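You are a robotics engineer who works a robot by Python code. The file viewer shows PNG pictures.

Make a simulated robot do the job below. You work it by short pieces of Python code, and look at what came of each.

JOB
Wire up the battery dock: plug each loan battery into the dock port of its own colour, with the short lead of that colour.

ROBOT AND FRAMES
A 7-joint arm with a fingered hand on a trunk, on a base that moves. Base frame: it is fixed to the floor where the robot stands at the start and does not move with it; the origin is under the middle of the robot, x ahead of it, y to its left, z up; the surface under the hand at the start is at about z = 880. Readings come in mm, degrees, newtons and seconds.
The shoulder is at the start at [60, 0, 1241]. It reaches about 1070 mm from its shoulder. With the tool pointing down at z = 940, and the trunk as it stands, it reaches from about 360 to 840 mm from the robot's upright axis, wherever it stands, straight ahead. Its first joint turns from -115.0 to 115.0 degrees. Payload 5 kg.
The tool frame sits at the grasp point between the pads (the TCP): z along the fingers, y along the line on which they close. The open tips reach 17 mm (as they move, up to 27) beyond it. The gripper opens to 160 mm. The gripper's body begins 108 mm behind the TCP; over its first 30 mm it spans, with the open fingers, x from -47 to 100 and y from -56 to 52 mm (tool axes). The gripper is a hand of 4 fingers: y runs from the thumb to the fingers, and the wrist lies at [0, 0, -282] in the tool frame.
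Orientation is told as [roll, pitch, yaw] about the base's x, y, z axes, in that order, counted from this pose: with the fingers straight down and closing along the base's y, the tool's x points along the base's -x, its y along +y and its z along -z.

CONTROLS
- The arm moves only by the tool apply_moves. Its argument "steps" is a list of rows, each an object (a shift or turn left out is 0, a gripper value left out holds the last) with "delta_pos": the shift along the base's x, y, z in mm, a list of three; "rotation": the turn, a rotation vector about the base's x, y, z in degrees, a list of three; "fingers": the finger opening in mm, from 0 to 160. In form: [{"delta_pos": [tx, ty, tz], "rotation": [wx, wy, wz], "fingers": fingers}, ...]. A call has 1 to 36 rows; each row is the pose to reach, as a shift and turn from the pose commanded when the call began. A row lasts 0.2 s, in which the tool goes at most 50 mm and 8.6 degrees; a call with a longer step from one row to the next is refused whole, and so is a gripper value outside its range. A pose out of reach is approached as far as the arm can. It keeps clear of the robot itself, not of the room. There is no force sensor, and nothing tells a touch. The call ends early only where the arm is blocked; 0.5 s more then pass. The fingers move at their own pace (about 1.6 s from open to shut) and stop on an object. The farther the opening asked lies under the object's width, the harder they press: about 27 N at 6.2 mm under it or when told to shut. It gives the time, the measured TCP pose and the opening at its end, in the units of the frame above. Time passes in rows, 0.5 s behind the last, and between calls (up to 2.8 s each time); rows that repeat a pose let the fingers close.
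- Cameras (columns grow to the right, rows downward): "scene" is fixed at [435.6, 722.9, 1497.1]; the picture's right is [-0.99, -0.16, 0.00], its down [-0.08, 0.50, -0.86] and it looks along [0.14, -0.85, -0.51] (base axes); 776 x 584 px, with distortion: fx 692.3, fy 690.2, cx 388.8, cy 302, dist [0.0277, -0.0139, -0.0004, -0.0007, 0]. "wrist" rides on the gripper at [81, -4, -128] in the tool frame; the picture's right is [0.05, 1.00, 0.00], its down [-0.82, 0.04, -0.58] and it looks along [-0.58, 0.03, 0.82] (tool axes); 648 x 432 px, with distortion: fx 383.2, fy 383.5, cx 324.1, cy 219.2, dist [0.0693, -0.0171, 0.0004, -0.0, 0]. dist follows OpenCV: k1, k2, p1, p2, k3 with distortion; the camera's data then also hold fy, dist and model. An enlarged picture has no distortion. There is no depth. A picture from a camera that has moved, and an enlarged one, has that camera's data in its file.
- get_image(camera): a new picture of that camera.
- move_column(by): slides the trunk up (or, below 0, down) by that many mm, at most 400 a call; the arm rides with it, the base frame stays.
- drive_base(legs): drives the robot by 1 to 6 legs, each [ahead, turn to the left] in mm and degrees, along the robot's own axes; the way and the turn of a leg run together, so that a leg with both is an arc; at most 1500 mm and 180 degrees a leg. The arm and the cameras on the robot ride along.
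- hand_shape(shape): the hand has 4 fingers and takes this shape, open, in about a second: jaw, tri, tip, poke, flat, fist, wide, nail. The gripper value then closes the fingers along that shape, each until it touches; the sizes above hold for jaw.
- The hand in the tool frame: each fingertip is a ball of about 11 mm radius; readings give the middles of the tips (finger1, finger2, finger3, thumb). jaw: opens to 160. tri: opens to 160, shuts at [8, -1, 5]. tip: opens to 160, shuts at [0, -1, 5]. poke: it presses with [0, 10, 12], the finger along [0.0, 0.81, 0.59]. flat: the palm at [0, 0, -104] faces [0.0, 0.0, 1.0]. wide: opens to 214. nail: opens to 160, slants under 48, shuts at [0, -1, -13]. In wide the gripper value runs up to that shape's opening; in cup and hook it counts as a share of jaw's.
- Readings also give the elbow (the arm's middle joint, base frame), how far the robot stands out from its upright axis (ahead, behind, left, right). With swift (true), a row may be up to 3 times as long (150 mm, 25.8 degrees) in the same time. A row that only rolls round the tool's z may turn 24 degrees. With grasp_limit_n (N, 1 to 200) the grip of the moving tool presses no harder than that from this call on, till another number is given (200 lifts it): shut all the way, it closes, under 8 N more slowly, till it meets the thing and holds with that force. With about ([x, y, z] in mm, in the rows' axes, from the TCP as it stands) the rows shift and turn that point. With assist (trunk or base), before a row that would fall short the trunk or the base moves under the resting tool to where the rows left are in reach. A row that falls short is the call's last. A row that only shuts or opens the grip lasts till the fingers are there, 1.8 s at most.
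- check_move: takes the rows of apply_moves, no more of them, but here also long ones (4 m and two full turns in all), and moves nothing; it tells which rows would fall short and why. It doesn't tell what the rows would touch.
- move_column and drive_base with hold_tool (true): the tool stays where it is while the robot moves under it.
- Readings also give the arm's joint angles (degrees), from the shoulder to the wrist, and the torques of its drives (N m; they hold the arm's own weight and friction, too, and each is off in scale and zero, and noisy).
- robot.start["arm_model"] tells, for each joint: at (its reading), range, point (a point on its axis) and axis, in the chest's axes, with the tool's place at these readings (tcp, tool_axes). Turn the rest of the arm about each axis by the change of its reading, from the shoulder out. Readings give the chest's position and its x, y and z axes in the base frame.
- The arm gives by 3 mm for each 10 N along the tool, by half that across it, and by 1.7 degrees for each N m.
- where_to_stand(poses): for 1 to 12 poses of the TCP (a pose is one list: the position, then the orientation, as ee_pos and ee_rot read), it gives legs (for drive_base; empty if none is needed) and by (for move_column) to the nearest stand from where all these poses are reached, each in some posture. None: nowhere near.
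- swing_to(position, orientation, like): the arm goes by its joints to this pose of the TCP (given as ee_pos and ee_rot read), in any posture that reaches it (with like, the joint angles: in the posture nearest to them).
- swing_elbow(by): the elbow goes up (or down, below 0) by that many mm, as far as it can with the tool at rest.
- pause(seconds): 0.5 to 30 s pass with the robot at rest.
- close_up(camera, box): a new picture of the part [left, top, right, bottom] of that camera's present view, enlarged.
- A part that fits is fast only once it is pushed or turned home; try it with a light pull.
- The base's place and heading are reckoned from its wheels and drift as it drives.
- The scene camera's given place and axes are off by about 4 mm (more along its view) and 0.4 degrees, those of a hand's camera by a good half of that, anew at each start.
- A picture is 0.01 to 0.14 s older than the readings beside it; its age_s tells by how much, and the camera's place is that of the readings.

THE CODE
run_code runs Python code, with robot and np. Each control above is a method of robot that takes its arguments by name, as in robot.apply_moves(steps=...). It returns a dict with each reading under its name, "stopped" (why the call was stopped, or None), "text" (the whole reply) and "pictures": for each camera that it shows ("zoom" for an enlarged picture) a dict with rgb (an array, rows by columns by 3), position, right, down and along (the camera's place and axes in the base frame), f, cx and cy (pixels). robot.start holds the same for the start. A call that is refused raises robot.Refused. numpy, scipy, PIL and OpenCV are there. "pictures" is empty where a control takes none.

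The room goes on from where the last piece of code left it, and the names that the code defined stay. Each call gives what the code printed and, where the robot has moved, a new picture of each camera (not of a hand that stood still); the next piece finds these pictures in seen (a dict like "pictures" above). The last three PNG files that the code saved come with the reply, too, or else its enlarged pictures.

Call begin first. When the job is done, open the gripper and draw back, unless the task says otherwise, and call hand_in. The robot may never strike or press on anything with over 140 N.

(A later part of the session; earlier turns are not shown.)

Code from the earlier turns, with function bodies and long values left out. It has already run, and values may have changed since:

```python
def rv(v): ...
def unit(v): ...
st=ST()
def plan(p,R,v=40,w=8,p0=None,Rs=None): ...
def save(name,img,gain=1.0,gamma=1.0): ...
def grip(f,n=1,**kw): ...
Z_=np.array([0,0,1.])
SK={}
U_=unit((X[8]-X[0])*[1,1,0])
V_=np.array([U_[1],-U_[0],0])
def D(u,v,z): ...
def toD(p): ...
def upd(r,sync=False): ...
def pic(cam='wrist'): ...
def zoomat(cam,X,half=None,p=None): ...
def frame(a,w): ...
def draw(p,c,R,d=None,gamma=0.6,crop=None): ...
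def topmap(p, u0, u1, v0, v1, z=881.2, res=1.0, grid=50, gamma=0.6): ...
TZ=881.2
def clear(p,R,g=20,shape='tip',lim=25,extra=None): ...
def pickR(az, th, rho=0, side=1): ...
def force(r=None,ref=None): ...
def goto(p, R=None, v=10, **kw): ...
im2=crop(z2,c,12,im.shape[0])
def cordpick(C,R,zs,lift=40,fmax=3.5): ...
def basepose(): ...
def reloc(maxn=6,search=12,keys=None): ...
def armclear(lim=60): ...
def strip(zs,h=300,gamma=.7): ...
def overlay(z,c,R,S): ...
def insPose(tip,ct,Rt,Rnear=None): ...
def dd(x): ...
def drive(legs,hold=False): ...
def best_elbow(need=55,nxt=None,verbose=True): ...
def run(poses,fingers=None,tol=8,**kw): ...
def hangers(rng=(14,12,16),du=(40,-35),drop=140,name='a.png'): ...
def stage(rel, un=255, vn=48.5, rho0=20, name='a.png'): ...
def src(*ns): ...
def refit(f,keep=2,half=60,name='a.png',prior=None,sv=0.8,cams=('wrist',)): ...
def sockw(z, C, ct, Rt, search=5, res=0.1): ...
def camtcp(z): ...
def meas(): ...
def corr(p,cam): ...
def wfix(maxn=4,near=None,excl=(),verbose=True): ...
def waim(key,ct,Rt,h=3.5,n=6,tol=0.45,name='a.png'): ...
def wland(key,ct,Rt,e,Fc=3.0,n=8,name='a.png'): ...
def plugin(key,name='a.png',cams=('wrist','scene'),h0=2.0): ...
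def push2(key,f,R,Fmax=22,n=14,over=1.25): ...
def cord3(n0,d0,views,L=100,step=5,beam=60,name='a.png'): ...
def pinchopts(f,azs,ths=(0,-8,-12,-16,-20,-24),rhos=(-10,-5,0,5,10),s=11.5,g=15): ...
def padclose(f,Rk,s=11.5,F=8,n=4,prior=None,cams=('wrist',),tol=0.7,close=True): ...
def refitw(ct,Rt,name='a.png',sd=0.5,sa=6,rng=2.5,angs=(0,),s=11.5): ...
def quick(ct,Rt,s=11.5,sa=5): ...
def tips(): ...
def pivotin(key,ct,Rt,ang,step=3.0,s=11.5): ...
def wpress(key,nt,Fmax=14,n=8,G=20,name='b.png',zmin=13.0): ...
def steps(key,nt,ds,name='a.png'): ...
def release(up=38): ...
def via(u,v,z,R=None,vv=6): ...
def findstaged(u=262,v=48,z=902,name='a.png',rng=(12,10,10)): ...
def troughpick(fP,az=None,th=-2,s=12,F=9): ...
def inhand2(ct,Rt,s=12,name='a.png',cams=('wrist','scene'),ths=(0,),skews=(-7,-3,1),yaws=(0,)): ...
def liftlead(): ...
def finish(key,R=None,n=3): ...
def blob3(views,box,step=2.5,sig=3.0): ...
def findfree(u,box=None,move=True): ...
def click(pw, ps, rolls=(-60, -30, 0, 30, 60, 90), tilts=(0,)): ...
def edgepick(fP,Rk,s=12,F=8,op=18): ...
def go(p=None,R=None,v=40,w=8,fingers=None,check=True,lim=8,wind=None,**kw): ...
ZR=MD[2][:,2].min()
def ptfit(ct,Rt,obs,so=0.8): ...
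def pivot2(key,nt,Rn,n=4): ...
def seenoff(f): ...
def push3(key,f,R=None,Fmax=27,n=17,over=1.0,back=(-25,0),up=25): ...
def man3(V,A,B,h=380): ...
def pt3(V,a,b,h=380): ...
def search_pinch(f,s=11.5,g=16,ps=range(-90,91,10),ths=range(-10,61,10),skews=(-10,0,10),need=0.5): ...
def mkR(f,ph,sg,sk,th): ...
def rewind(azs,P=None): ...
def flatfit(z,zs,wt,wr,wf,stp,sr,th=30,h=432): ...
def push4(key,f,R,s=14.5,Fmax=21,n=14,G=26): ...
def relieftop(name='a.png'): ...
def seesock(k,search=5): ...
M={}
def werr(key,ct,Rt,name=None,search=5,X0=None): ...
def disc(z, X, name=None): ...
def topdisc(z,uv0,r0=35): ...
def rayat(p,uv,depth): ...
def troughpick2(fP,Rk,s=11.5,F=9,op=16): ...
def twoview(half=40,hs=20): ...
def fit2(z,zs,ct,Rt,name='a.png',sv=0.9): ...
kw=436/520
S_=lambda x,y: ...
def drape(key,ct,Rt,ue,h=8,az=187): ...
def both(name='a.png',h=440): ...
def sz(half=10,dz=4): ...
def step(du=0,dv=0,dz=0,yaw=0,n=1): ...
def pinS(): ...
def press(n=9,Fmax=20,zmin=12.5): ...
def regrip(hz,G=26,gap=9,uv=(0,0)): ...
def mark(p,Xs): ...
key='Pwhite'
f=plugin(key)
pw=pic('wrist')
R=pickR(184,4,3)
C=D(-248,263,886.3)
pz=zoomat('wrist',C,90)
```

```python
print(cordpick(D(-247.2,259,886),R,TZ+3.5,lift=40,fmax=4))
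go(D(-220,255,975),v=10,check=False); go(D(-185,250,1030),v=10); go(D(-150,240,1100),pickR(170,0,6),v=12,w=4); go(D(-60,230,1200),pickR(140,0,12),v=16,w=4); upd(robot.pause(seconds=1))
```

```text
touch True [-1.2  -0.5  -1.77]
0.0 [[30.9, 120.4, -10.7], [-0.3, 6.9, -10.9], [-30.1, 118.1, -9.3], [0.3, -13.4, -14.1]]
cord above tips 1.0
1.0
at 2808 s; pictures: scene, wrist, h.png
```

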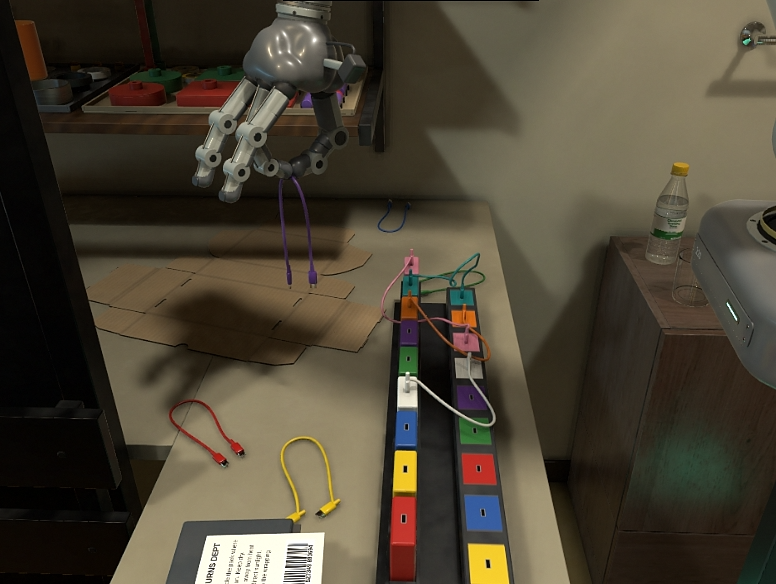

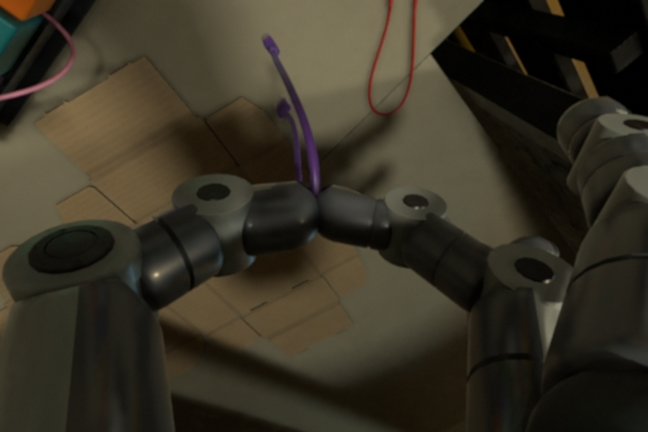

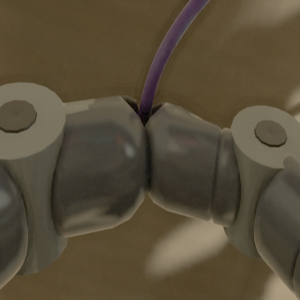

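```python
drive([[-200,0]])
go(D(130,45,1195),pickR(125,0,15),v=16,w=4); reloc(); print(basepose())
go(D(222,50,1180),pickR(97,0,20),v=16,w=4); go(D(222,50,1100),v=12); upd(robot.pause(seconds=2))
hs=hangers(du=(25,-20),drop=138,rng=(16,14,14)); print([dd(h['R'][:,2]) for h in hs])
```

```text
drive None base (u,v),heading (array([  92.55, -599.12]), np.float64(-5.019177007587098)) tool [ -42.18   32.36 1198.68] err [ 2.63  0.58 -1.06]
reloc ['Ppurple', 'Pgreen', 'Bblue'] [ 3.53  0.26  0.3   0.    0.01 -0.06] res 0.3 ok True
(array([  93.09, -595.52]), np.float64(-5.083066855689939))
hanger rel [  32.16   -6.35 -129.03] w [-0.91  0.42  0.  ] score 0.73
hanger rel [  -8.74    2.33 -142.3 ] w [0.99 0.12 0.01] score 0.76
[array([-0.  , -0.01, -1.  ]), array([ 0.01, -0.  , -1.  ])]
at 2823 s; pictures: scene, wrist, a.png
```

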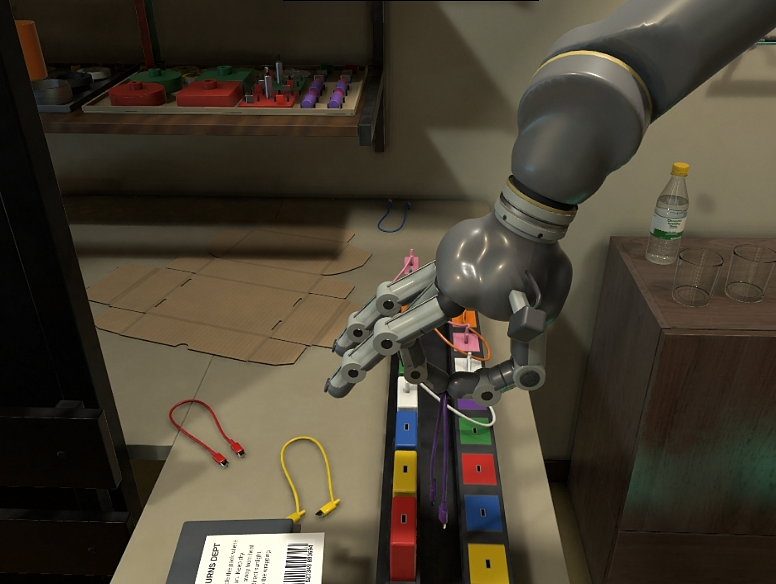

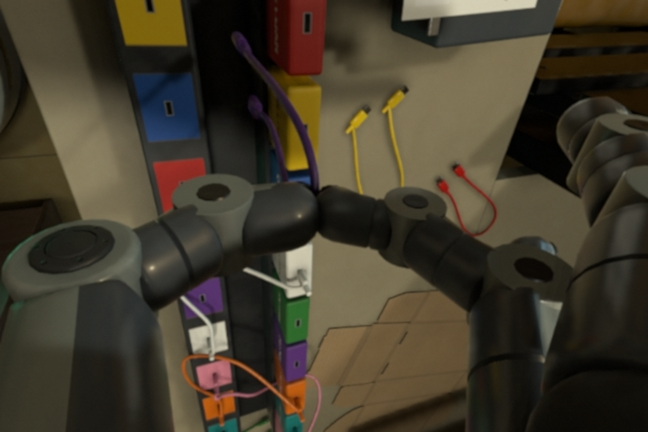

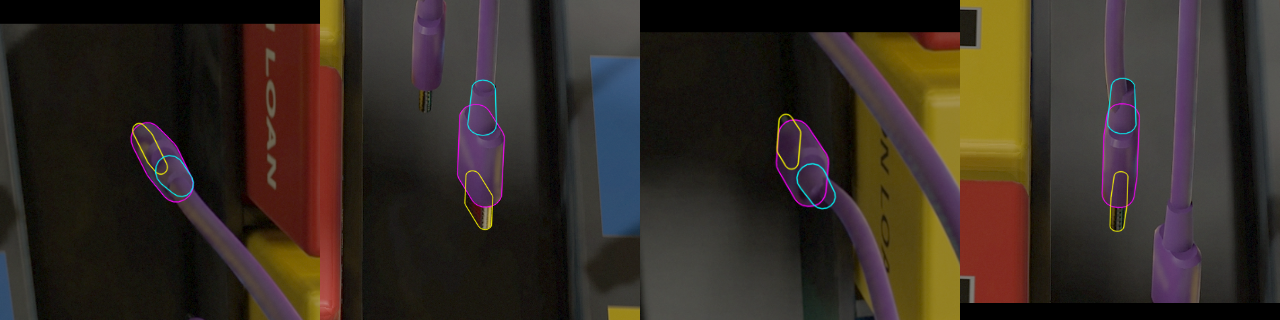

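```python
stage(toD(hs[1]['c'])-toD(meas()[0]),un=262,vn=47,name='b.png'); reloc(); fP=findstaged(u=258); print(toD(fP['c']),dd(fP['R'][:,0]),dd(fP['R'][:,2]))
```

```text
reloc ['Ppurple', 'Pgreen', 'Pred', 'Pyellow', 'Bred'] [-0.37 -0.92  0.9  -0.09 -0.02 -0.  ] res 0.6 ok True
plug c [256.56  48.61 900.35] a [ 0.01 -0.   -1.  ] w [1.   0.06 0.01] score 0.57 offs [-0.25 -0.01  0.03]
[256.56  48.61 900.35] [1.   0.06 0.01] [ 0.01 -0.   -1.  ]
at 2838 s; pictures: scene, wrist, b.png, a.png
```

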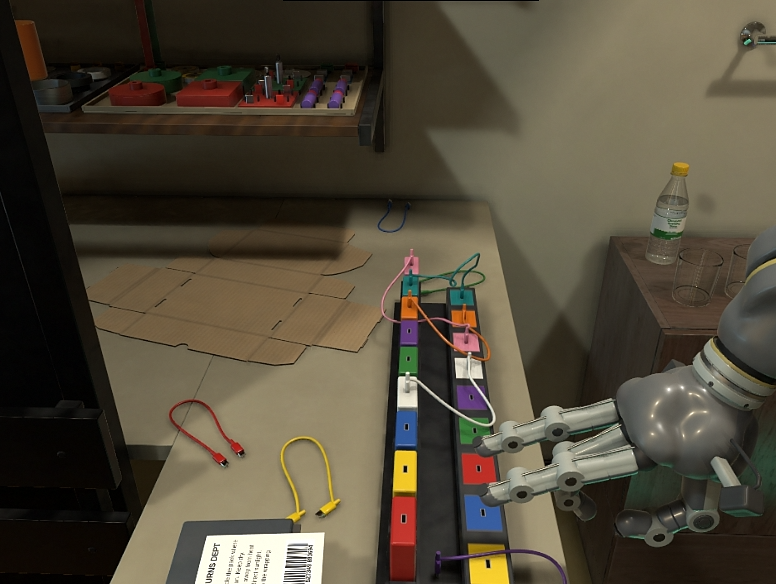

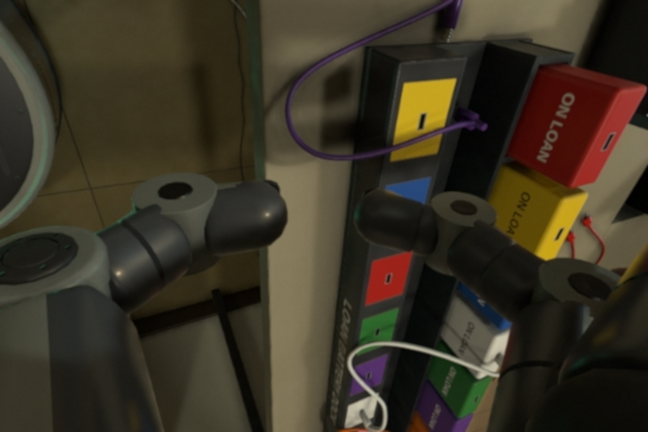

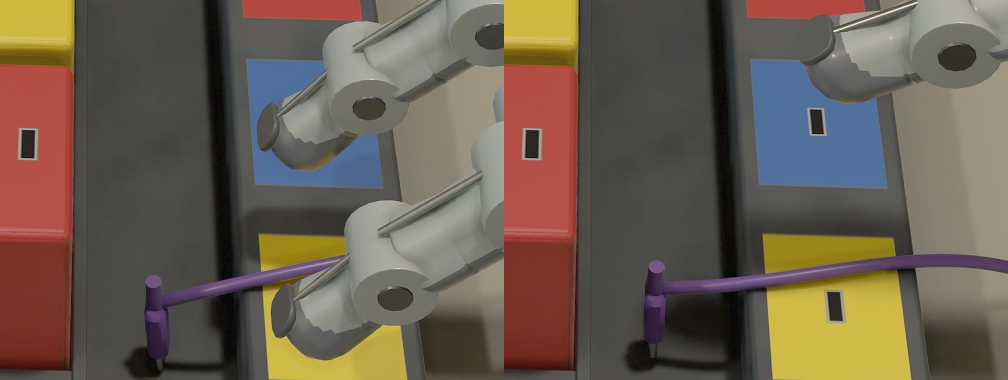

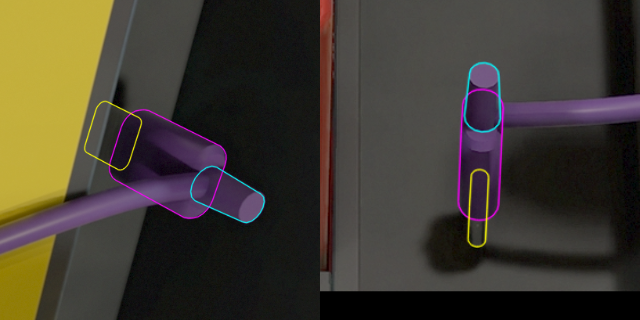

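```python
ct,Rt=troughpick2(fP,pickR(184,-3,0),s=11.8,F=9,op=18); ct,Rt=refitw(ct,Rt,s=11.8,angs=(0,8,-8))
```

```text
[(4.2, 'finger', 'rack'), (6.5, 'thumb', 'rack')]
refit c [256.58  48.45 900.68] as seen now [255.28  48.39 901.16] a [ 0. -0. -1.] w [1.   0.06 0.  ] score 0.62
refit c [256.52  48.51 900.53] as seen now [255.23  48.21 900.68] a [ 0. -0. -1.] w [1.   0.06 0.  ] score 0.62
  pinch error (tool) [0.73 2.12 8.95]
refit c [256.56  48.5  900.6 ] as seen now [255.43  48.38 900.91] a [ 0.  0. -1.] w [1.   0.06 0.  ] score 0.62
  pinch error (tool) [ 0.76 -0.61 -0.27]
refit c [256.58  48.49 900.59] as seen now [255.67  48.25 900.79] a [ 0.  0. -1.] w [1.   0.06 0.  ] score 0.62
  pinch error (tool) [ 0.33  0.26 -0.11]
gap 7.7 [[29.6, 108.4, -1.7], [-0.4, 11.7, 5.2], [-30.4, 107.7, -3.3], [-0.6, -13.7, 2.4]]
in hand [ 1.75 -3.32 17.19] pinch [ 1.14 -3.31  5.41] theta 3.0 skew -0.0 w [0. 1. 0.] score 0.32 7.2
at 2859 s; pictures: scene, wrist, b.png, a.png
```

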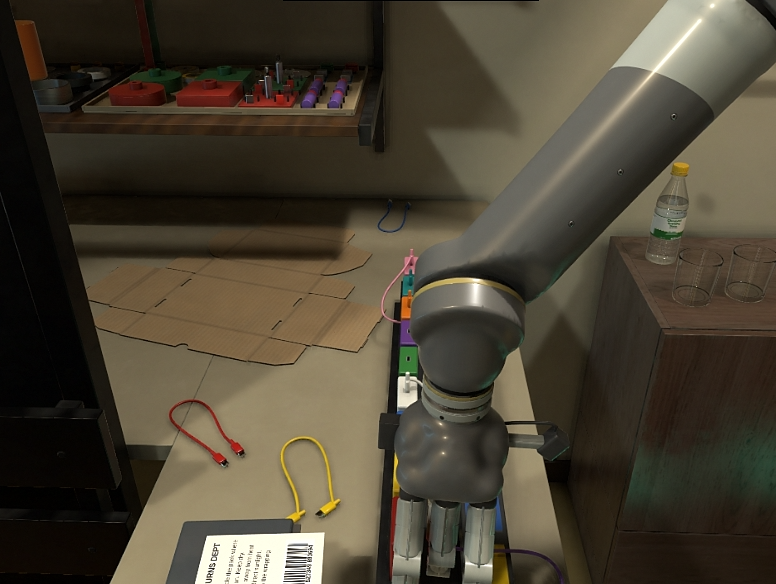

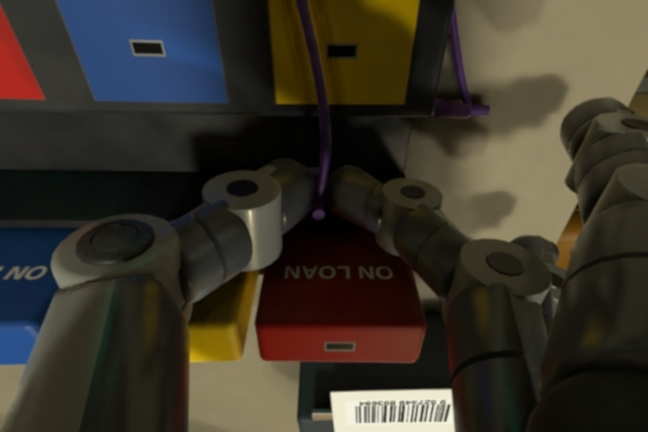

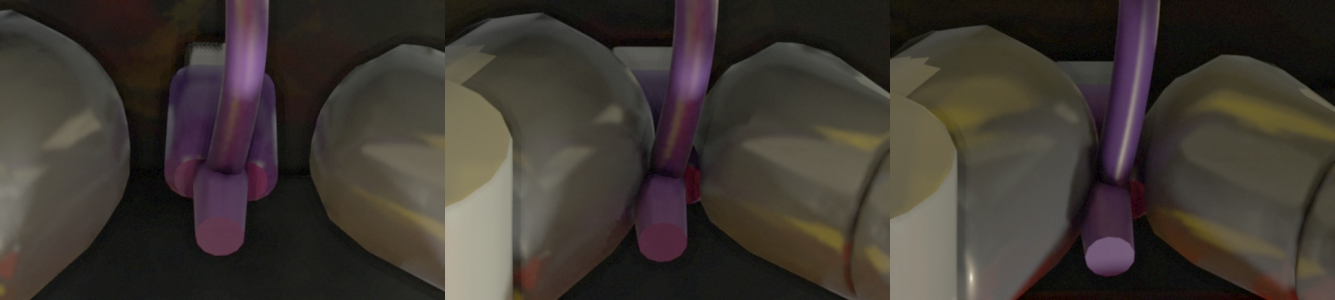

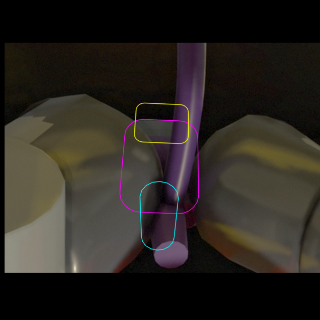

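```python
liftlead(); go(D(60,-40,1230),pickR(112,0,0),w=4); upd(robot.pause(seconds=1)); pm,Rm=meas(); print(st.last['finger_gap'],st.last['fingertips'])
def twopics(name='a.png'):
    pm,Rm=meas(); z=zoomat('wrist',pm+Rm@np.array([0,-1,5]),46); zs=zoomat('scene',pm+Rm@np.array([1,-1,7]),22); save(name,strip([z,zs],520),gamma=.55); return z,zs
z,zs=twopics()
```

```text
7.0 [[29.9, 96.0, 5.3], [-0.4, 10.9, 5.2], [-29.1, 94.9, 5.1], [0.0, -15.1, 4.1]]
at 2882 s; pictures: scene, wrist, a.png
```

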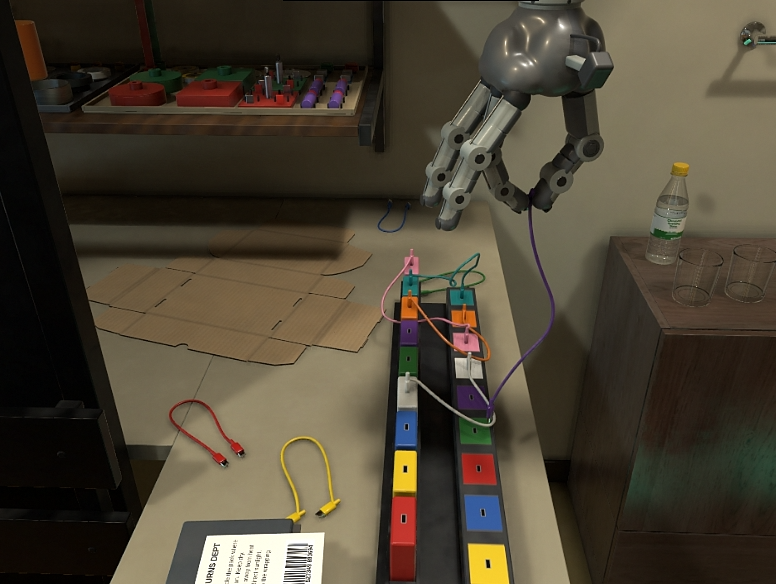

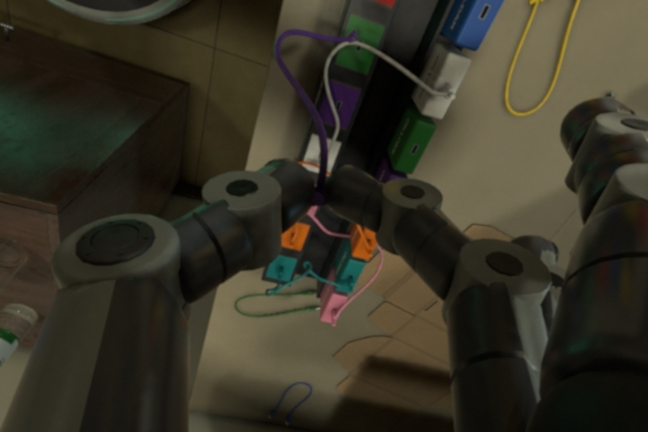

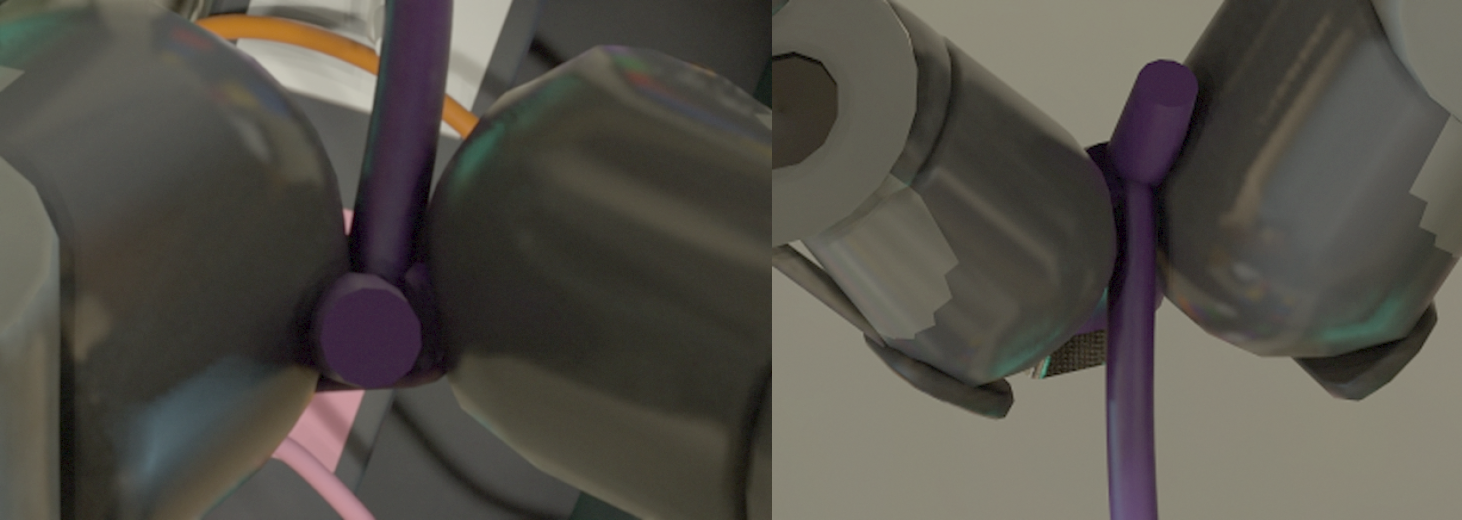

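```python
obs=[(z,[0,0,ZR],np.array([369,339])*kw),(zs,[0,0,ZR],S_(1166,84)),(zs,[3.9,0,7.1],S_(1034,375)),(zs,[-5.3,0,-0.3],S_(1160,303)),(zs,[5.3,0,-16.3],S_(1087,152))]
ct,Rt=ptfit(np.array([-6,-2,15.]),frame(np.array([-0.55,-0.03,0.83]),[0,1.,0]),obs,so=0.8)
ct,Rt=fit2(z,zs,ct,Rt,sv=0.7)
```

```text
in hand [-7.37 -3.01 14.68] theta -26.1 skew -2.5 w [-0.09  1.    0.  ] res [-0.02 -0.    0.64 -0.77 -0.43 -0.14  0.58 -0.13 -0.82  1.03] [-0.79 -0.46 -0.08]
in hand [-7.52 -2.78 14.11] theta -28.2 skew -1.2 w [-0.15  0.99 -0.06] score 0.39 [-0.01  0.05 -0.11] pads [  0.64  -2.45 -11.61]
at 2882 s; pictures: a.png
```

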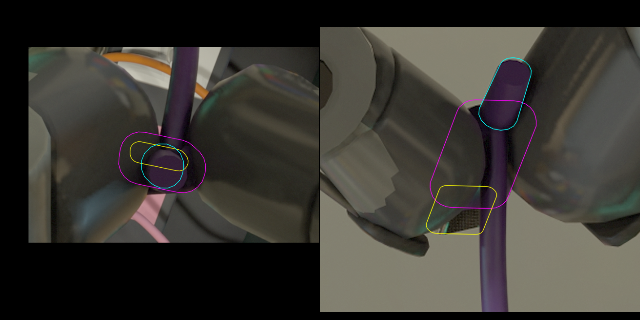

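```python
key='Bpurple'; ct=np.array([-7.4,-2.9,14.5]); Rt=frame(unit([np.sin(np.radians(-27.5)),-0.03,np.cos(np.radians(-27.5))]),[0.06,1.,0.04])
grip(0,1,grasp_limit_n=11)
pI,RI=insPose(SK[key]+Z_*25,ct,Rt,pickR(187,20,0)); print(dd(RI[:,1]),dd(RI[:,2]),clear(pI-Z_*27,RI,7,'tip',15))
go(D(30,-130,1230),pickR(150,5,0),v=16,w=5); go(D(-20,-170,1210),pickR(187,10,0),v=16,w=5); upd(robot.pause(seconds=1))
go(D(-20,-165,1070),v=14); go(D(-20,-90,1070),v=10); go(D(-45,20,1060),pickR(187,18,0),v=10,w=3)
goto(pI+Z_*10,RI,v=8,w=3); goto(pI,RI,v=5,check=False)
def wview(name='a.png',half=46):
    pm,Rm=meas(); z=zoomat('wrist',pm+Rm@np.array([-1,-1,8]),half); save(name,np.hstack([draw(z,pm+Rm@ct,Rm@Rt),255*(z['rgb']/255.)**.5])); print(st.last['finger_gap']); return z
z=wview()
```

```text
[1.   0.07 0.03] [ 0.06 -0.46 -0.89] [(5.5, 'thumb', 'bats'), (6.4, 'finger', 'bats'), (9.6, 'outer', 'bats')]
6.4
at 2906 s; pictures: scene, wrist, a.png
```

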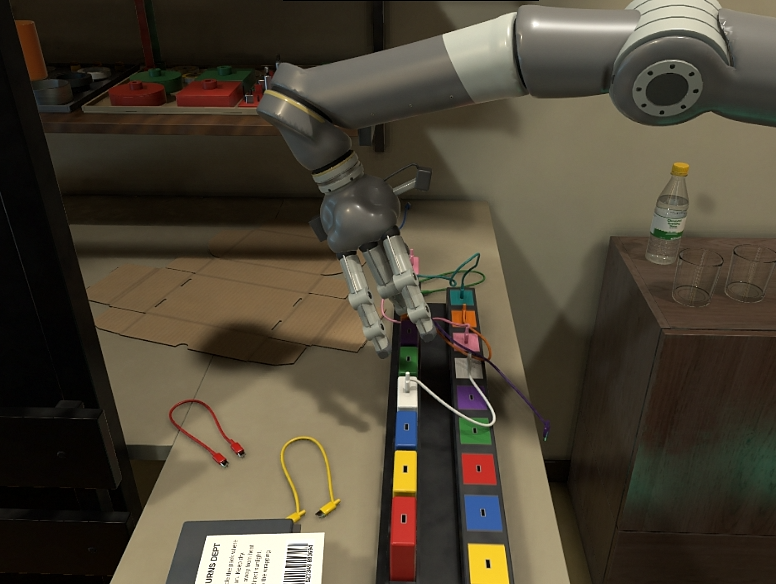

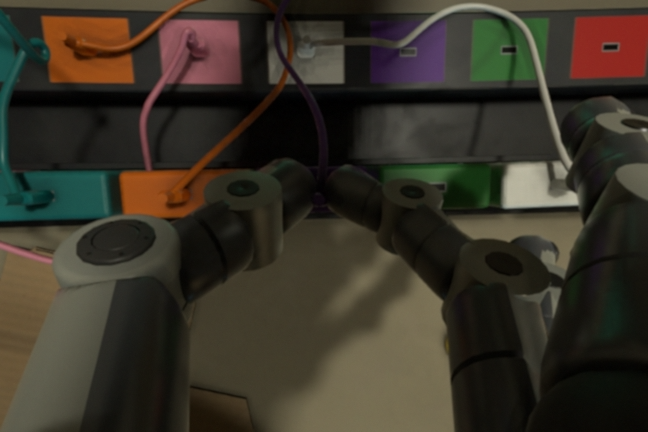

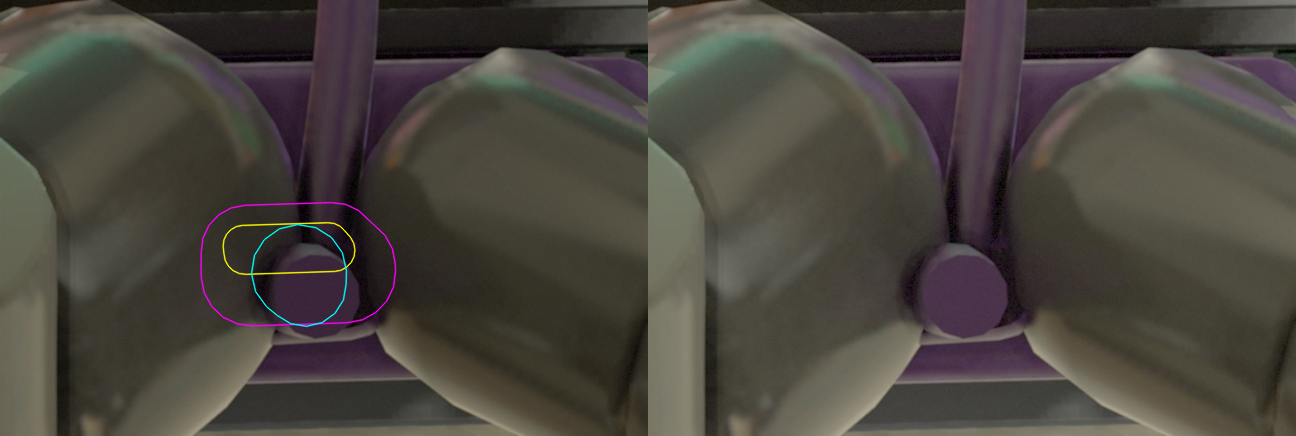

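```python
def fromrelief(z,top,base,yaw,pm=None,Rm=None):
    # relief top and base centres in the wrist zoom; depth of the pinch kept
    if pm is None: pm,Rm=meas()
    c0=pm+Rm@ct; R0_=Rm@Rt; T0=c0+ZR*R0_[:,2]; dT=np.dot(T0-z['position'],z['along']); T=rayat(z,top,dT)
    r=unit(rayat(z,base,100)-z['position']); o=np.array(z['position'])-T; b=o@r; t=-b+np.sqrt(max(b*b-(o@o-9.2**2),0)); B=np.array(z['position'])+t*r
    a=unit(B-T); a=Rm.T@a; R=frame(a,[np.sin(np.radians(yaw)),np.cos(np.radians(yaw)),0]); c=Rm.T@(T-pm)-ZR*a
    print('in hand',c,'theta %.1f skew %.1f'%(np.degrees(np.arctan2(a[0],a[2])),np.degrees(np.arcsin(a[1]))),'pads',R.T@(np.array([0,-1.5,5])-c)); return c,R
ct,Rt=fromrelief(z,(315,297),(310,289),7)
im1=draw(z,meas()[0]+meas()[1]@ct,meas()[1]@Rt)
run(plan(st.p+V_*22,st.R,v=12)); M={}
for k_ in ('Bpurple','Bgreen','Pred','Pgreen'):
    Xs,s,zz=seesock(k_); M[k_]=Xs; print(k_,dd(Xs-SK[k_]).round(2),round(s,1))
    if k_=='Bpurple': im2=overlay(zz,meas()[0],meas()[1],Xs)['rgb']
save('a.png',np.hstack([im1,im2]))
```

```text
in hand [-8.71 -2.02 13.7 ] theta -29.6 skew -1.0 pads [  0.65  -3.23 -11.87]
!! stopped None err 6.524710912194535 0.5245750967990812
clock: 2906.7
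ee_pos: [558.8, -64.9, 1031.5]
ee_rot: [2.0, 27.4, 4.9]
finger_gap: 6.4
shape: tip
fingertips: [[29.9, 96.0, 5.3], [-0.4, 10.9, 5.2], [-29.1, 94.9, 5.1], [0.0, -13.6, 2.9]]
joint angles: [3.9, 82.9, -24.0, 17.8, -32.9, 138.2, -155.8]
joint torques: [0.54, -34.18, -1.92, -9.56, 0.12, 0.58, -0.03]
elbow: [298.9, -22.8, 1306.4]
out of reach, approached as far as the arm can: row 2 (row 2: the arm is stretched; short by 8.0 mm and 0.0 degrees)
joints allow a turn about the tool's z of: [340.0, -20.0]
trunk travel left (down, up): [-905.0, 85.0]
robot x, y, heading: [-149.5, -0.9, 2.5]
stands out: [903.0, 302.0, 345.0, 345.0]
chest position: [-151.4, 1.2, 1296.9]
chest axes: [[0.9989, 0.0465, 0.0002], [-0.0465, 0.9989, -0.0001], [-0.0002, 0.0001, 1.0]]
Traceback (most recent call last):
  File "code454", line 10, in <module>
    run(plan(st.p+V_*22,st.R,v=12)); M={}
    ~~~^^^^^^^^^^^^^^^^^^^^^^^^^^^^
  File "code214", line 14, in run
    upd(r,True); raise RuntimeError('move fell short')
                 ^^^^^^^^^^^^^^^^^^^^^^^^^^^^^^^^^^^^^
RuntimeError: move fell short
at 2907 s; pictures: scene, wrist
```

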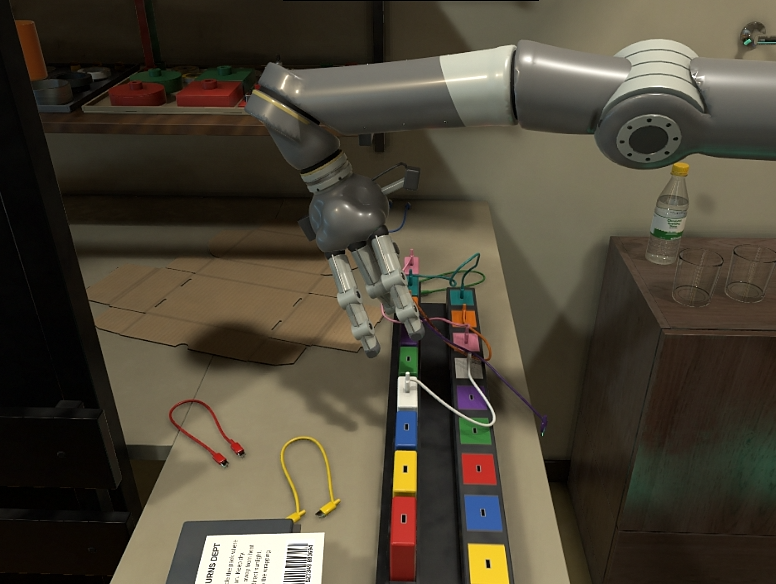

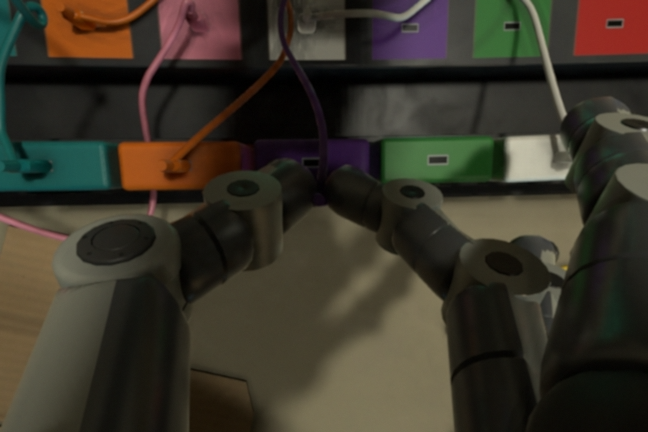

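```python
run(plan(st.p-V_*2+Z_*6,st.R,v=8),tol=12)
drive([[90,0]],hold=True); st.p,st.R=meas(); reloc(); print(toD(meas()[0]),st.last['joint angles']); M={}
for k_ in ('Bpurple','Bgreen','Pred','Pgreen'):
    Xs,s,zz=seesock(k_); M[k_]=Xs; print(k_,dd(Xs-SK[k_]).round(2),round(s,1))
    if k_=='Bpurple': save('b.png',overlay(zz,meas()[0],meas()[1],Xs)['rgb'])
z=wview()
```

```text
drive None base (u,v),heading (array([  85.5 , -500.05]), np.float64(-4.983844777078243)) tool [ -63.45  100.88 1037.34] err [4.83 0.84 0.25]
reloc ['Ppurple', 'Pgreen', 'Pred', 'Bgreen'] [-2.06  0.88  0.35 -0.1  -0.11  0.1 ] res 1.0 ok True
[ -62.32   98.95 1037.34] [-4.7, 58.8, -23.7, 67.9, -16.3, 101.5, -141.7]
Bpurple [0.4  0.09 0.  ] 2.6
Bgreen [ 0.01 -0.07  0.  ] 4.9
Pred [ 0.34 -0.28  0.  ] 5.6
Pgreen [ 0.28 -0.22  0.  ] 4.4
6.4
at 2910 s; pictures: scene, wrist, b.png, a.png
```

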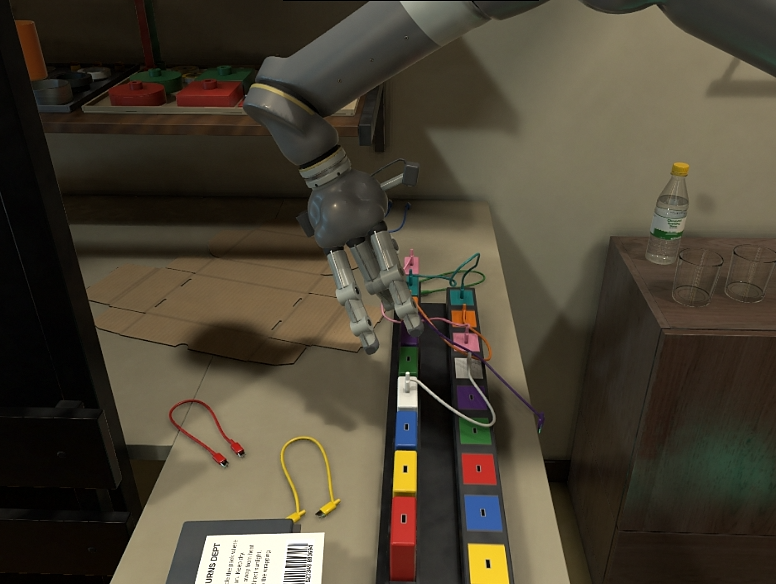

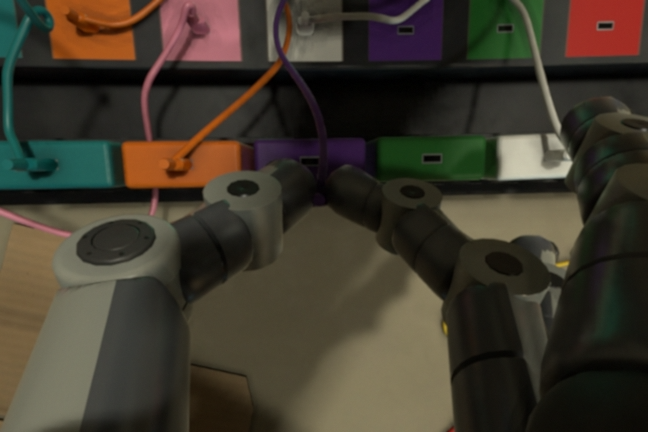

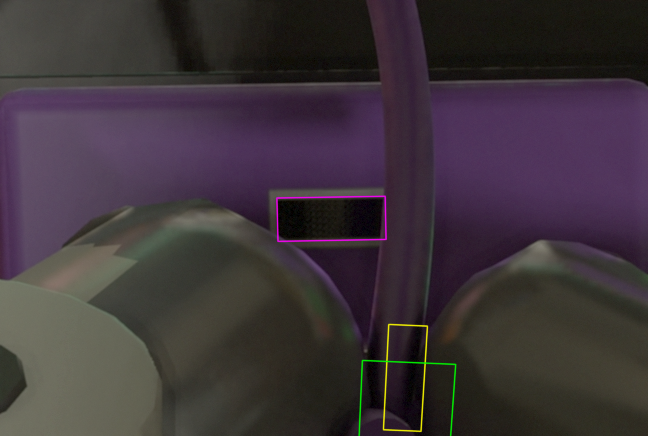

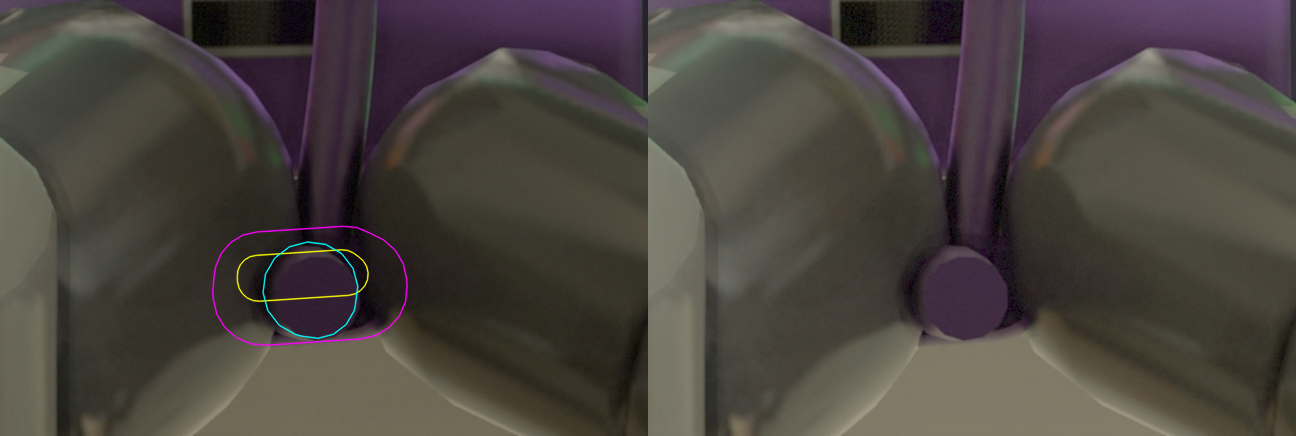

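```python
Rt=frame(Rt[:,2],[np.sin(np.radians(10)),np.cos(np.radians(10)),0])
st.nb={k_:(M['Bpurple']-SK['Bpurple'])-(M[k_]-SK[k_]) for k_ in ('Bgreen','Pred','Pgreen')}
pI,RI=insPose(SK[key]+Z_*10,ct,Rt); print(clear(pI-Z_*15,RI,7,'tip',12)); goto(pI,RI,v=10,w=3,check=False)
e=waim(key,ct,Rt,h=2.5,n=5,tol=0.35,name='b.png'); e=wland(key,ct,Rt,e,Fc=2.5)
```

```text
[(2.7, 'thumb', 'bats'), (3.2, 'finger', 'bats')]
  aim [0.03 0.62 7.59] 4.4
  aim [-0.59 -0.36  0.44] 4.6
  aim [-0.7   1.13  0.79] 4.8
  aim [ 0.3  -0.03 -0.6 ] 4.8
  land [ 1.23 -1.08  0.19] F [ 0.3 -0.6  1.8] 4.4
  land [ 0.13 -0.75 -0.35] F [ 0.8 -0.5  2.3] 4.6
  land [-0.41  0.85  0.2 ] F [ 1.1 -1.8  5.4] 4.8
at 2915 s; pictures: scene, wrist, b.png, a.png
```

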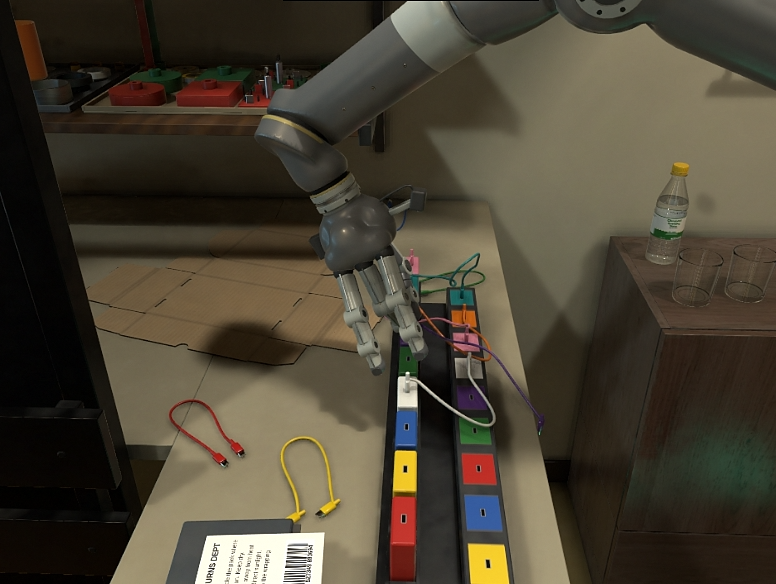

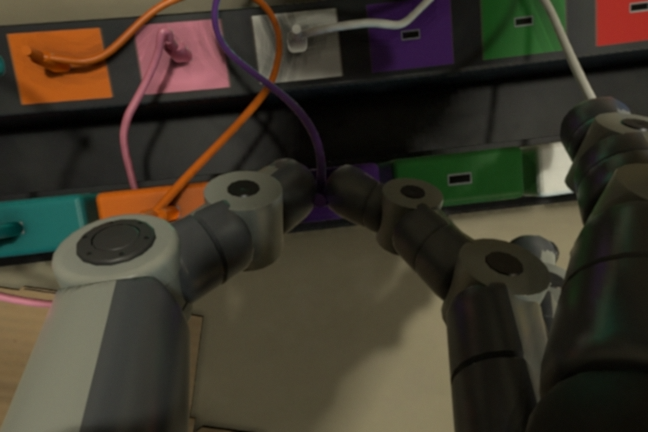

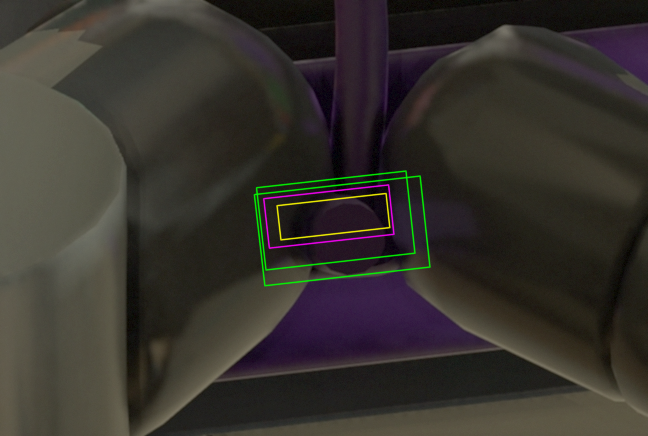

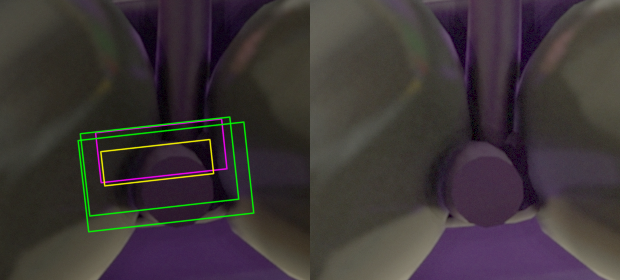

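```python
z=zoomat('wrist',SK[key]+Z_*15,36); zs=zoomat('scene',SK[key]+Z_*6,20); pm,Rm=meas()
save('a.png',strip([dict(rgb=255*(z['rgb']/255.)**.4),dict(rgb=255*(zs['rgb']/255.)**.5)],520))
```

```text
at 2915 s; pictures: a.png
```

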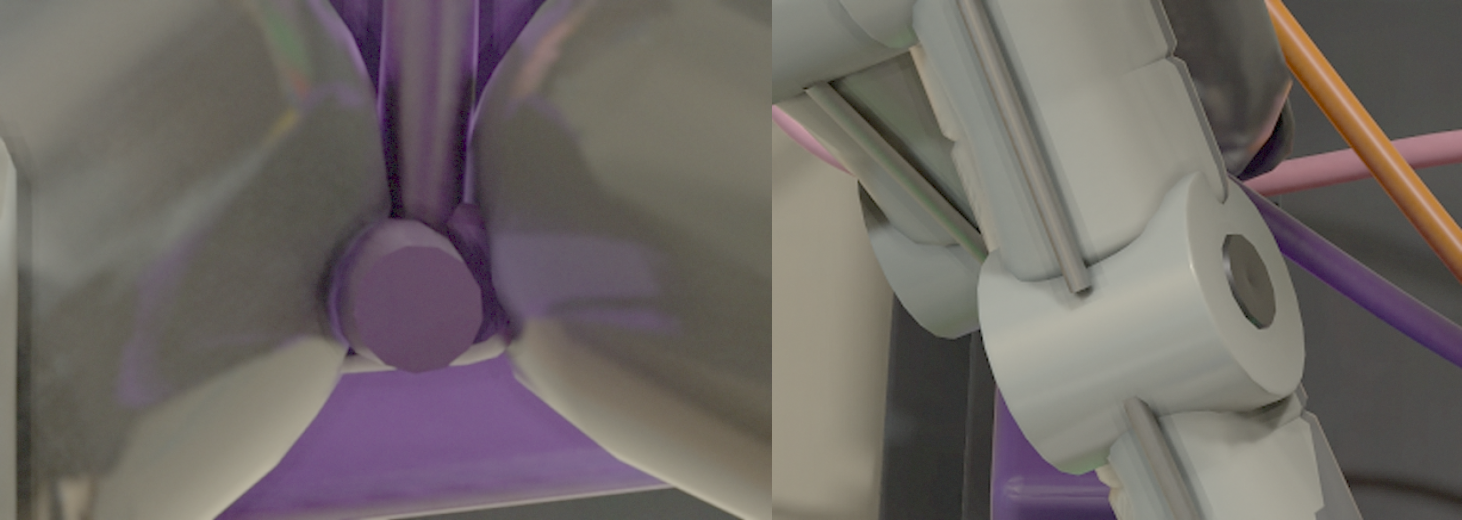

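```python
k_=436/520; c2,R2=fromrelief(z,(418*k_,308*k_),(404*k_,292*k_),12); e,s,X=werr(key,c2,R2); print(dd(e),'axis',dd(Rm@R2[:,2]),'w',dd(Rm@R2[:,0]))
save('a.png',np.hstack([draw(z,pm+Rm@c2,Rm@R2,gamma=.45),st.ov]))
```

```text
in hand [-8.81 -2.14 13.55] theta -28.9 skew -2.3 pads [  0.82  -3.48 -11.77]
[-0.71  0.89  0.27] axis [-0.02 -0.01 -1.  ] w [ 1.   -0.03 -0.02]
at 2915 s; pictures: a.png
```

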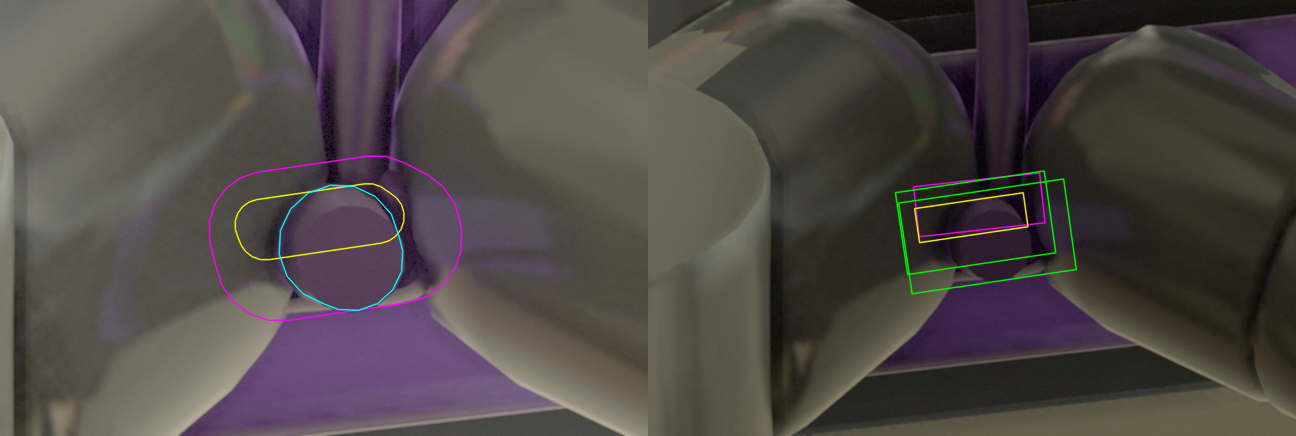

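```python
def slidein(key,ct,Rt,n=8,Ft=3.5,zin=-1.6,bias=(0,0)):
    for i in range(n):
        e,s,X=werr(key,ct,Rt,search=2.5); e=dd(e); F=dd(force(ref=st.ref)); print('  slide',e.round(2),'F',F.round(1),'%.1f'%s,st.last['finger_gap'])
        if e[2]<zin: return True
        lat=np.array([bias[0]-e[0],bias[1]-e[1]]); L=np.linalg.norm(lat); lat=lat*min(0.7,0.8/max(L,1e-6))
        dz=float(np.clip((F[2]-Ft)*0.35,-1.0,0.8))
        run([(st.p+lat[0]*U_+lat[1]*V_+dz*Z_,st.R)],tol=14)
    return False
ct,Rt=c2,frame(R2[:,2],[np.sin(np.radians(10.5)),np.cos(np.radians(10.5)),0]); print(slidein(key,ct,Rt,Ft=4.5)); z=wview(half=40)
```

```text
slide [-0.71  0.89  0.27] F [ 1.1 -1.8  5.4] 4.8 7.2
  slide [-0.76  0.88  0.28] F [ 0.6 -0.6  3.9] 4.7 7.2
  slide [ 0.75 -0.32 -1.28] F [-0.1 -0.3  4.5] 4.5 7.2
  slide [ 0.72 -0.23 -1.28] F [ 0.2 -0.8  5.1] 4.7 7.2
  slide [ 0.74 -0.23 -1.33] F [ 0.2 -0.9  5.1] 4.5 7.2
  slide [ 0.13  0.09 -1.59] F [ 1.2 -1.3  5.8] 4.5 7.2
  slide [-0.09  0.27 -0.84] F [ 0.6 -1.   4. ] 4.6 7.2
  slide [-0.35  0.63 -0.98] F [ 1.5 -1.4  4.5] 4.5 7.2
False
7.2
at 2918 s; pictures: scene, wrist, a.png
```

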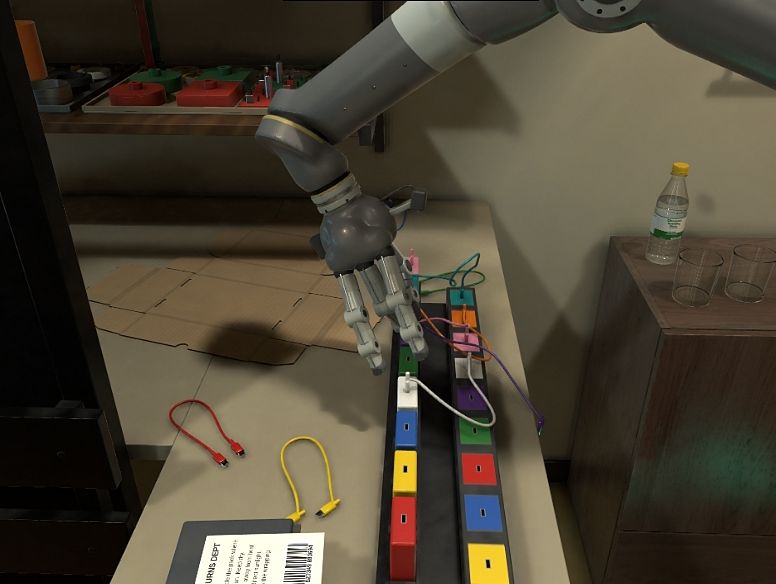

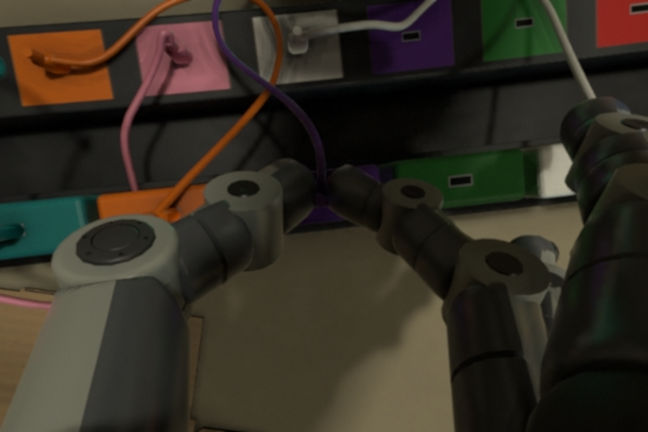

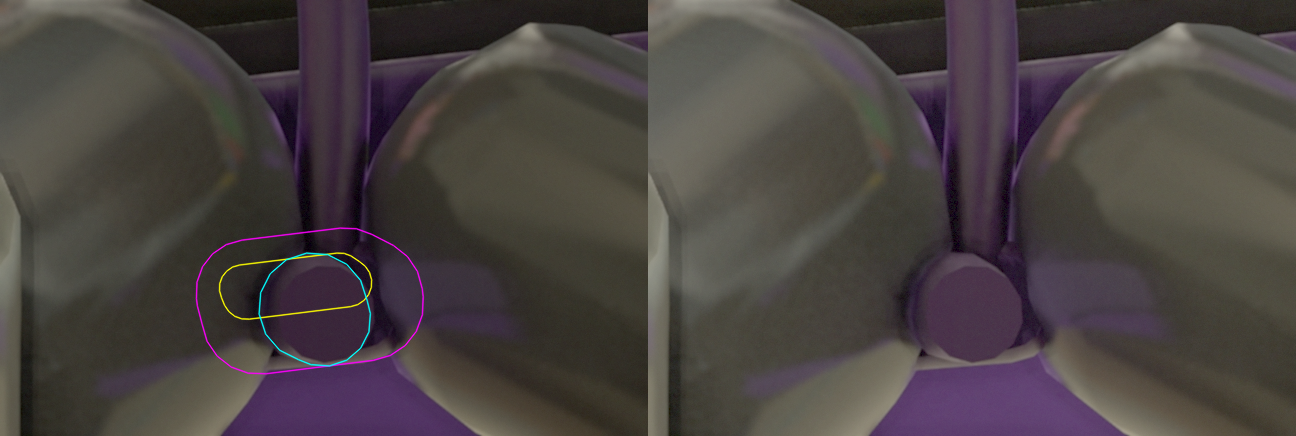

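```python
def wig(key,seq=(0,-4,4,0),Ft=8,zgoal=-4.5,k=2):
    y0=0
    for a in seq:
        for j in range(k):
            e,s,X=werr(key,ct,Rt,search=2.5); e=dd(e); F=dd(force(ref=st.ref)); print('  wig',y0,e.round(2),'F',F.round(1),st.last['finger_gap'])
            if e[2]<zgoal: return True
            lat=np.clip(-0.4*e[:2],-0.5,0.5); dz=float(np.clip((F[2]-Ft)*0.35,-1.3,0.6))
            Q=rv(Z_*(a-y0)); y0=a; piv=st.p+st.R@(ct+7.2*Rt[:,2]); run([(piv+Q@(st.p-piv)+lat[0]*U_+lat[1]*V_+dz*Z_,Q@st.R)],tol=16)
    return False
print(wig(key)); z=wview(half=40)
```

```text
wig 0 [-0.79 -0.26 -0.43] F [ 0.7 -0.2  3. ] 7.2
  wig 0 [-0.58 -0.04 -0.73] F [ 1.1 -1.1  5.5] 7.2
  wig 0 [-0.39 -0.74 -0.92] F [ 0.7 -0.4  5.2] 7.2
  wig -4 [-0.08  0.34 -1.52] F [ 1.4 -2.   9.1] 7.5
  wig -4 [-0.07  0.53 -1.52] F [ 1.2 -1.   8. ] 7.5
  wig 4 [ 1.21  0.58 -1.91] F [ 0.7 -0.6  7.4] 7.6
  wig 4 [-0.04 -0.32 -1.72] F [ 1.7 -0.7  6.9] 7.6
  wig 0 [ 0.06  0.52 -1.96] F [ 1.1 -1.5  8. ] 7.6
False
7.6
at 2922 s; pictures: scene, wrist, a.png
```

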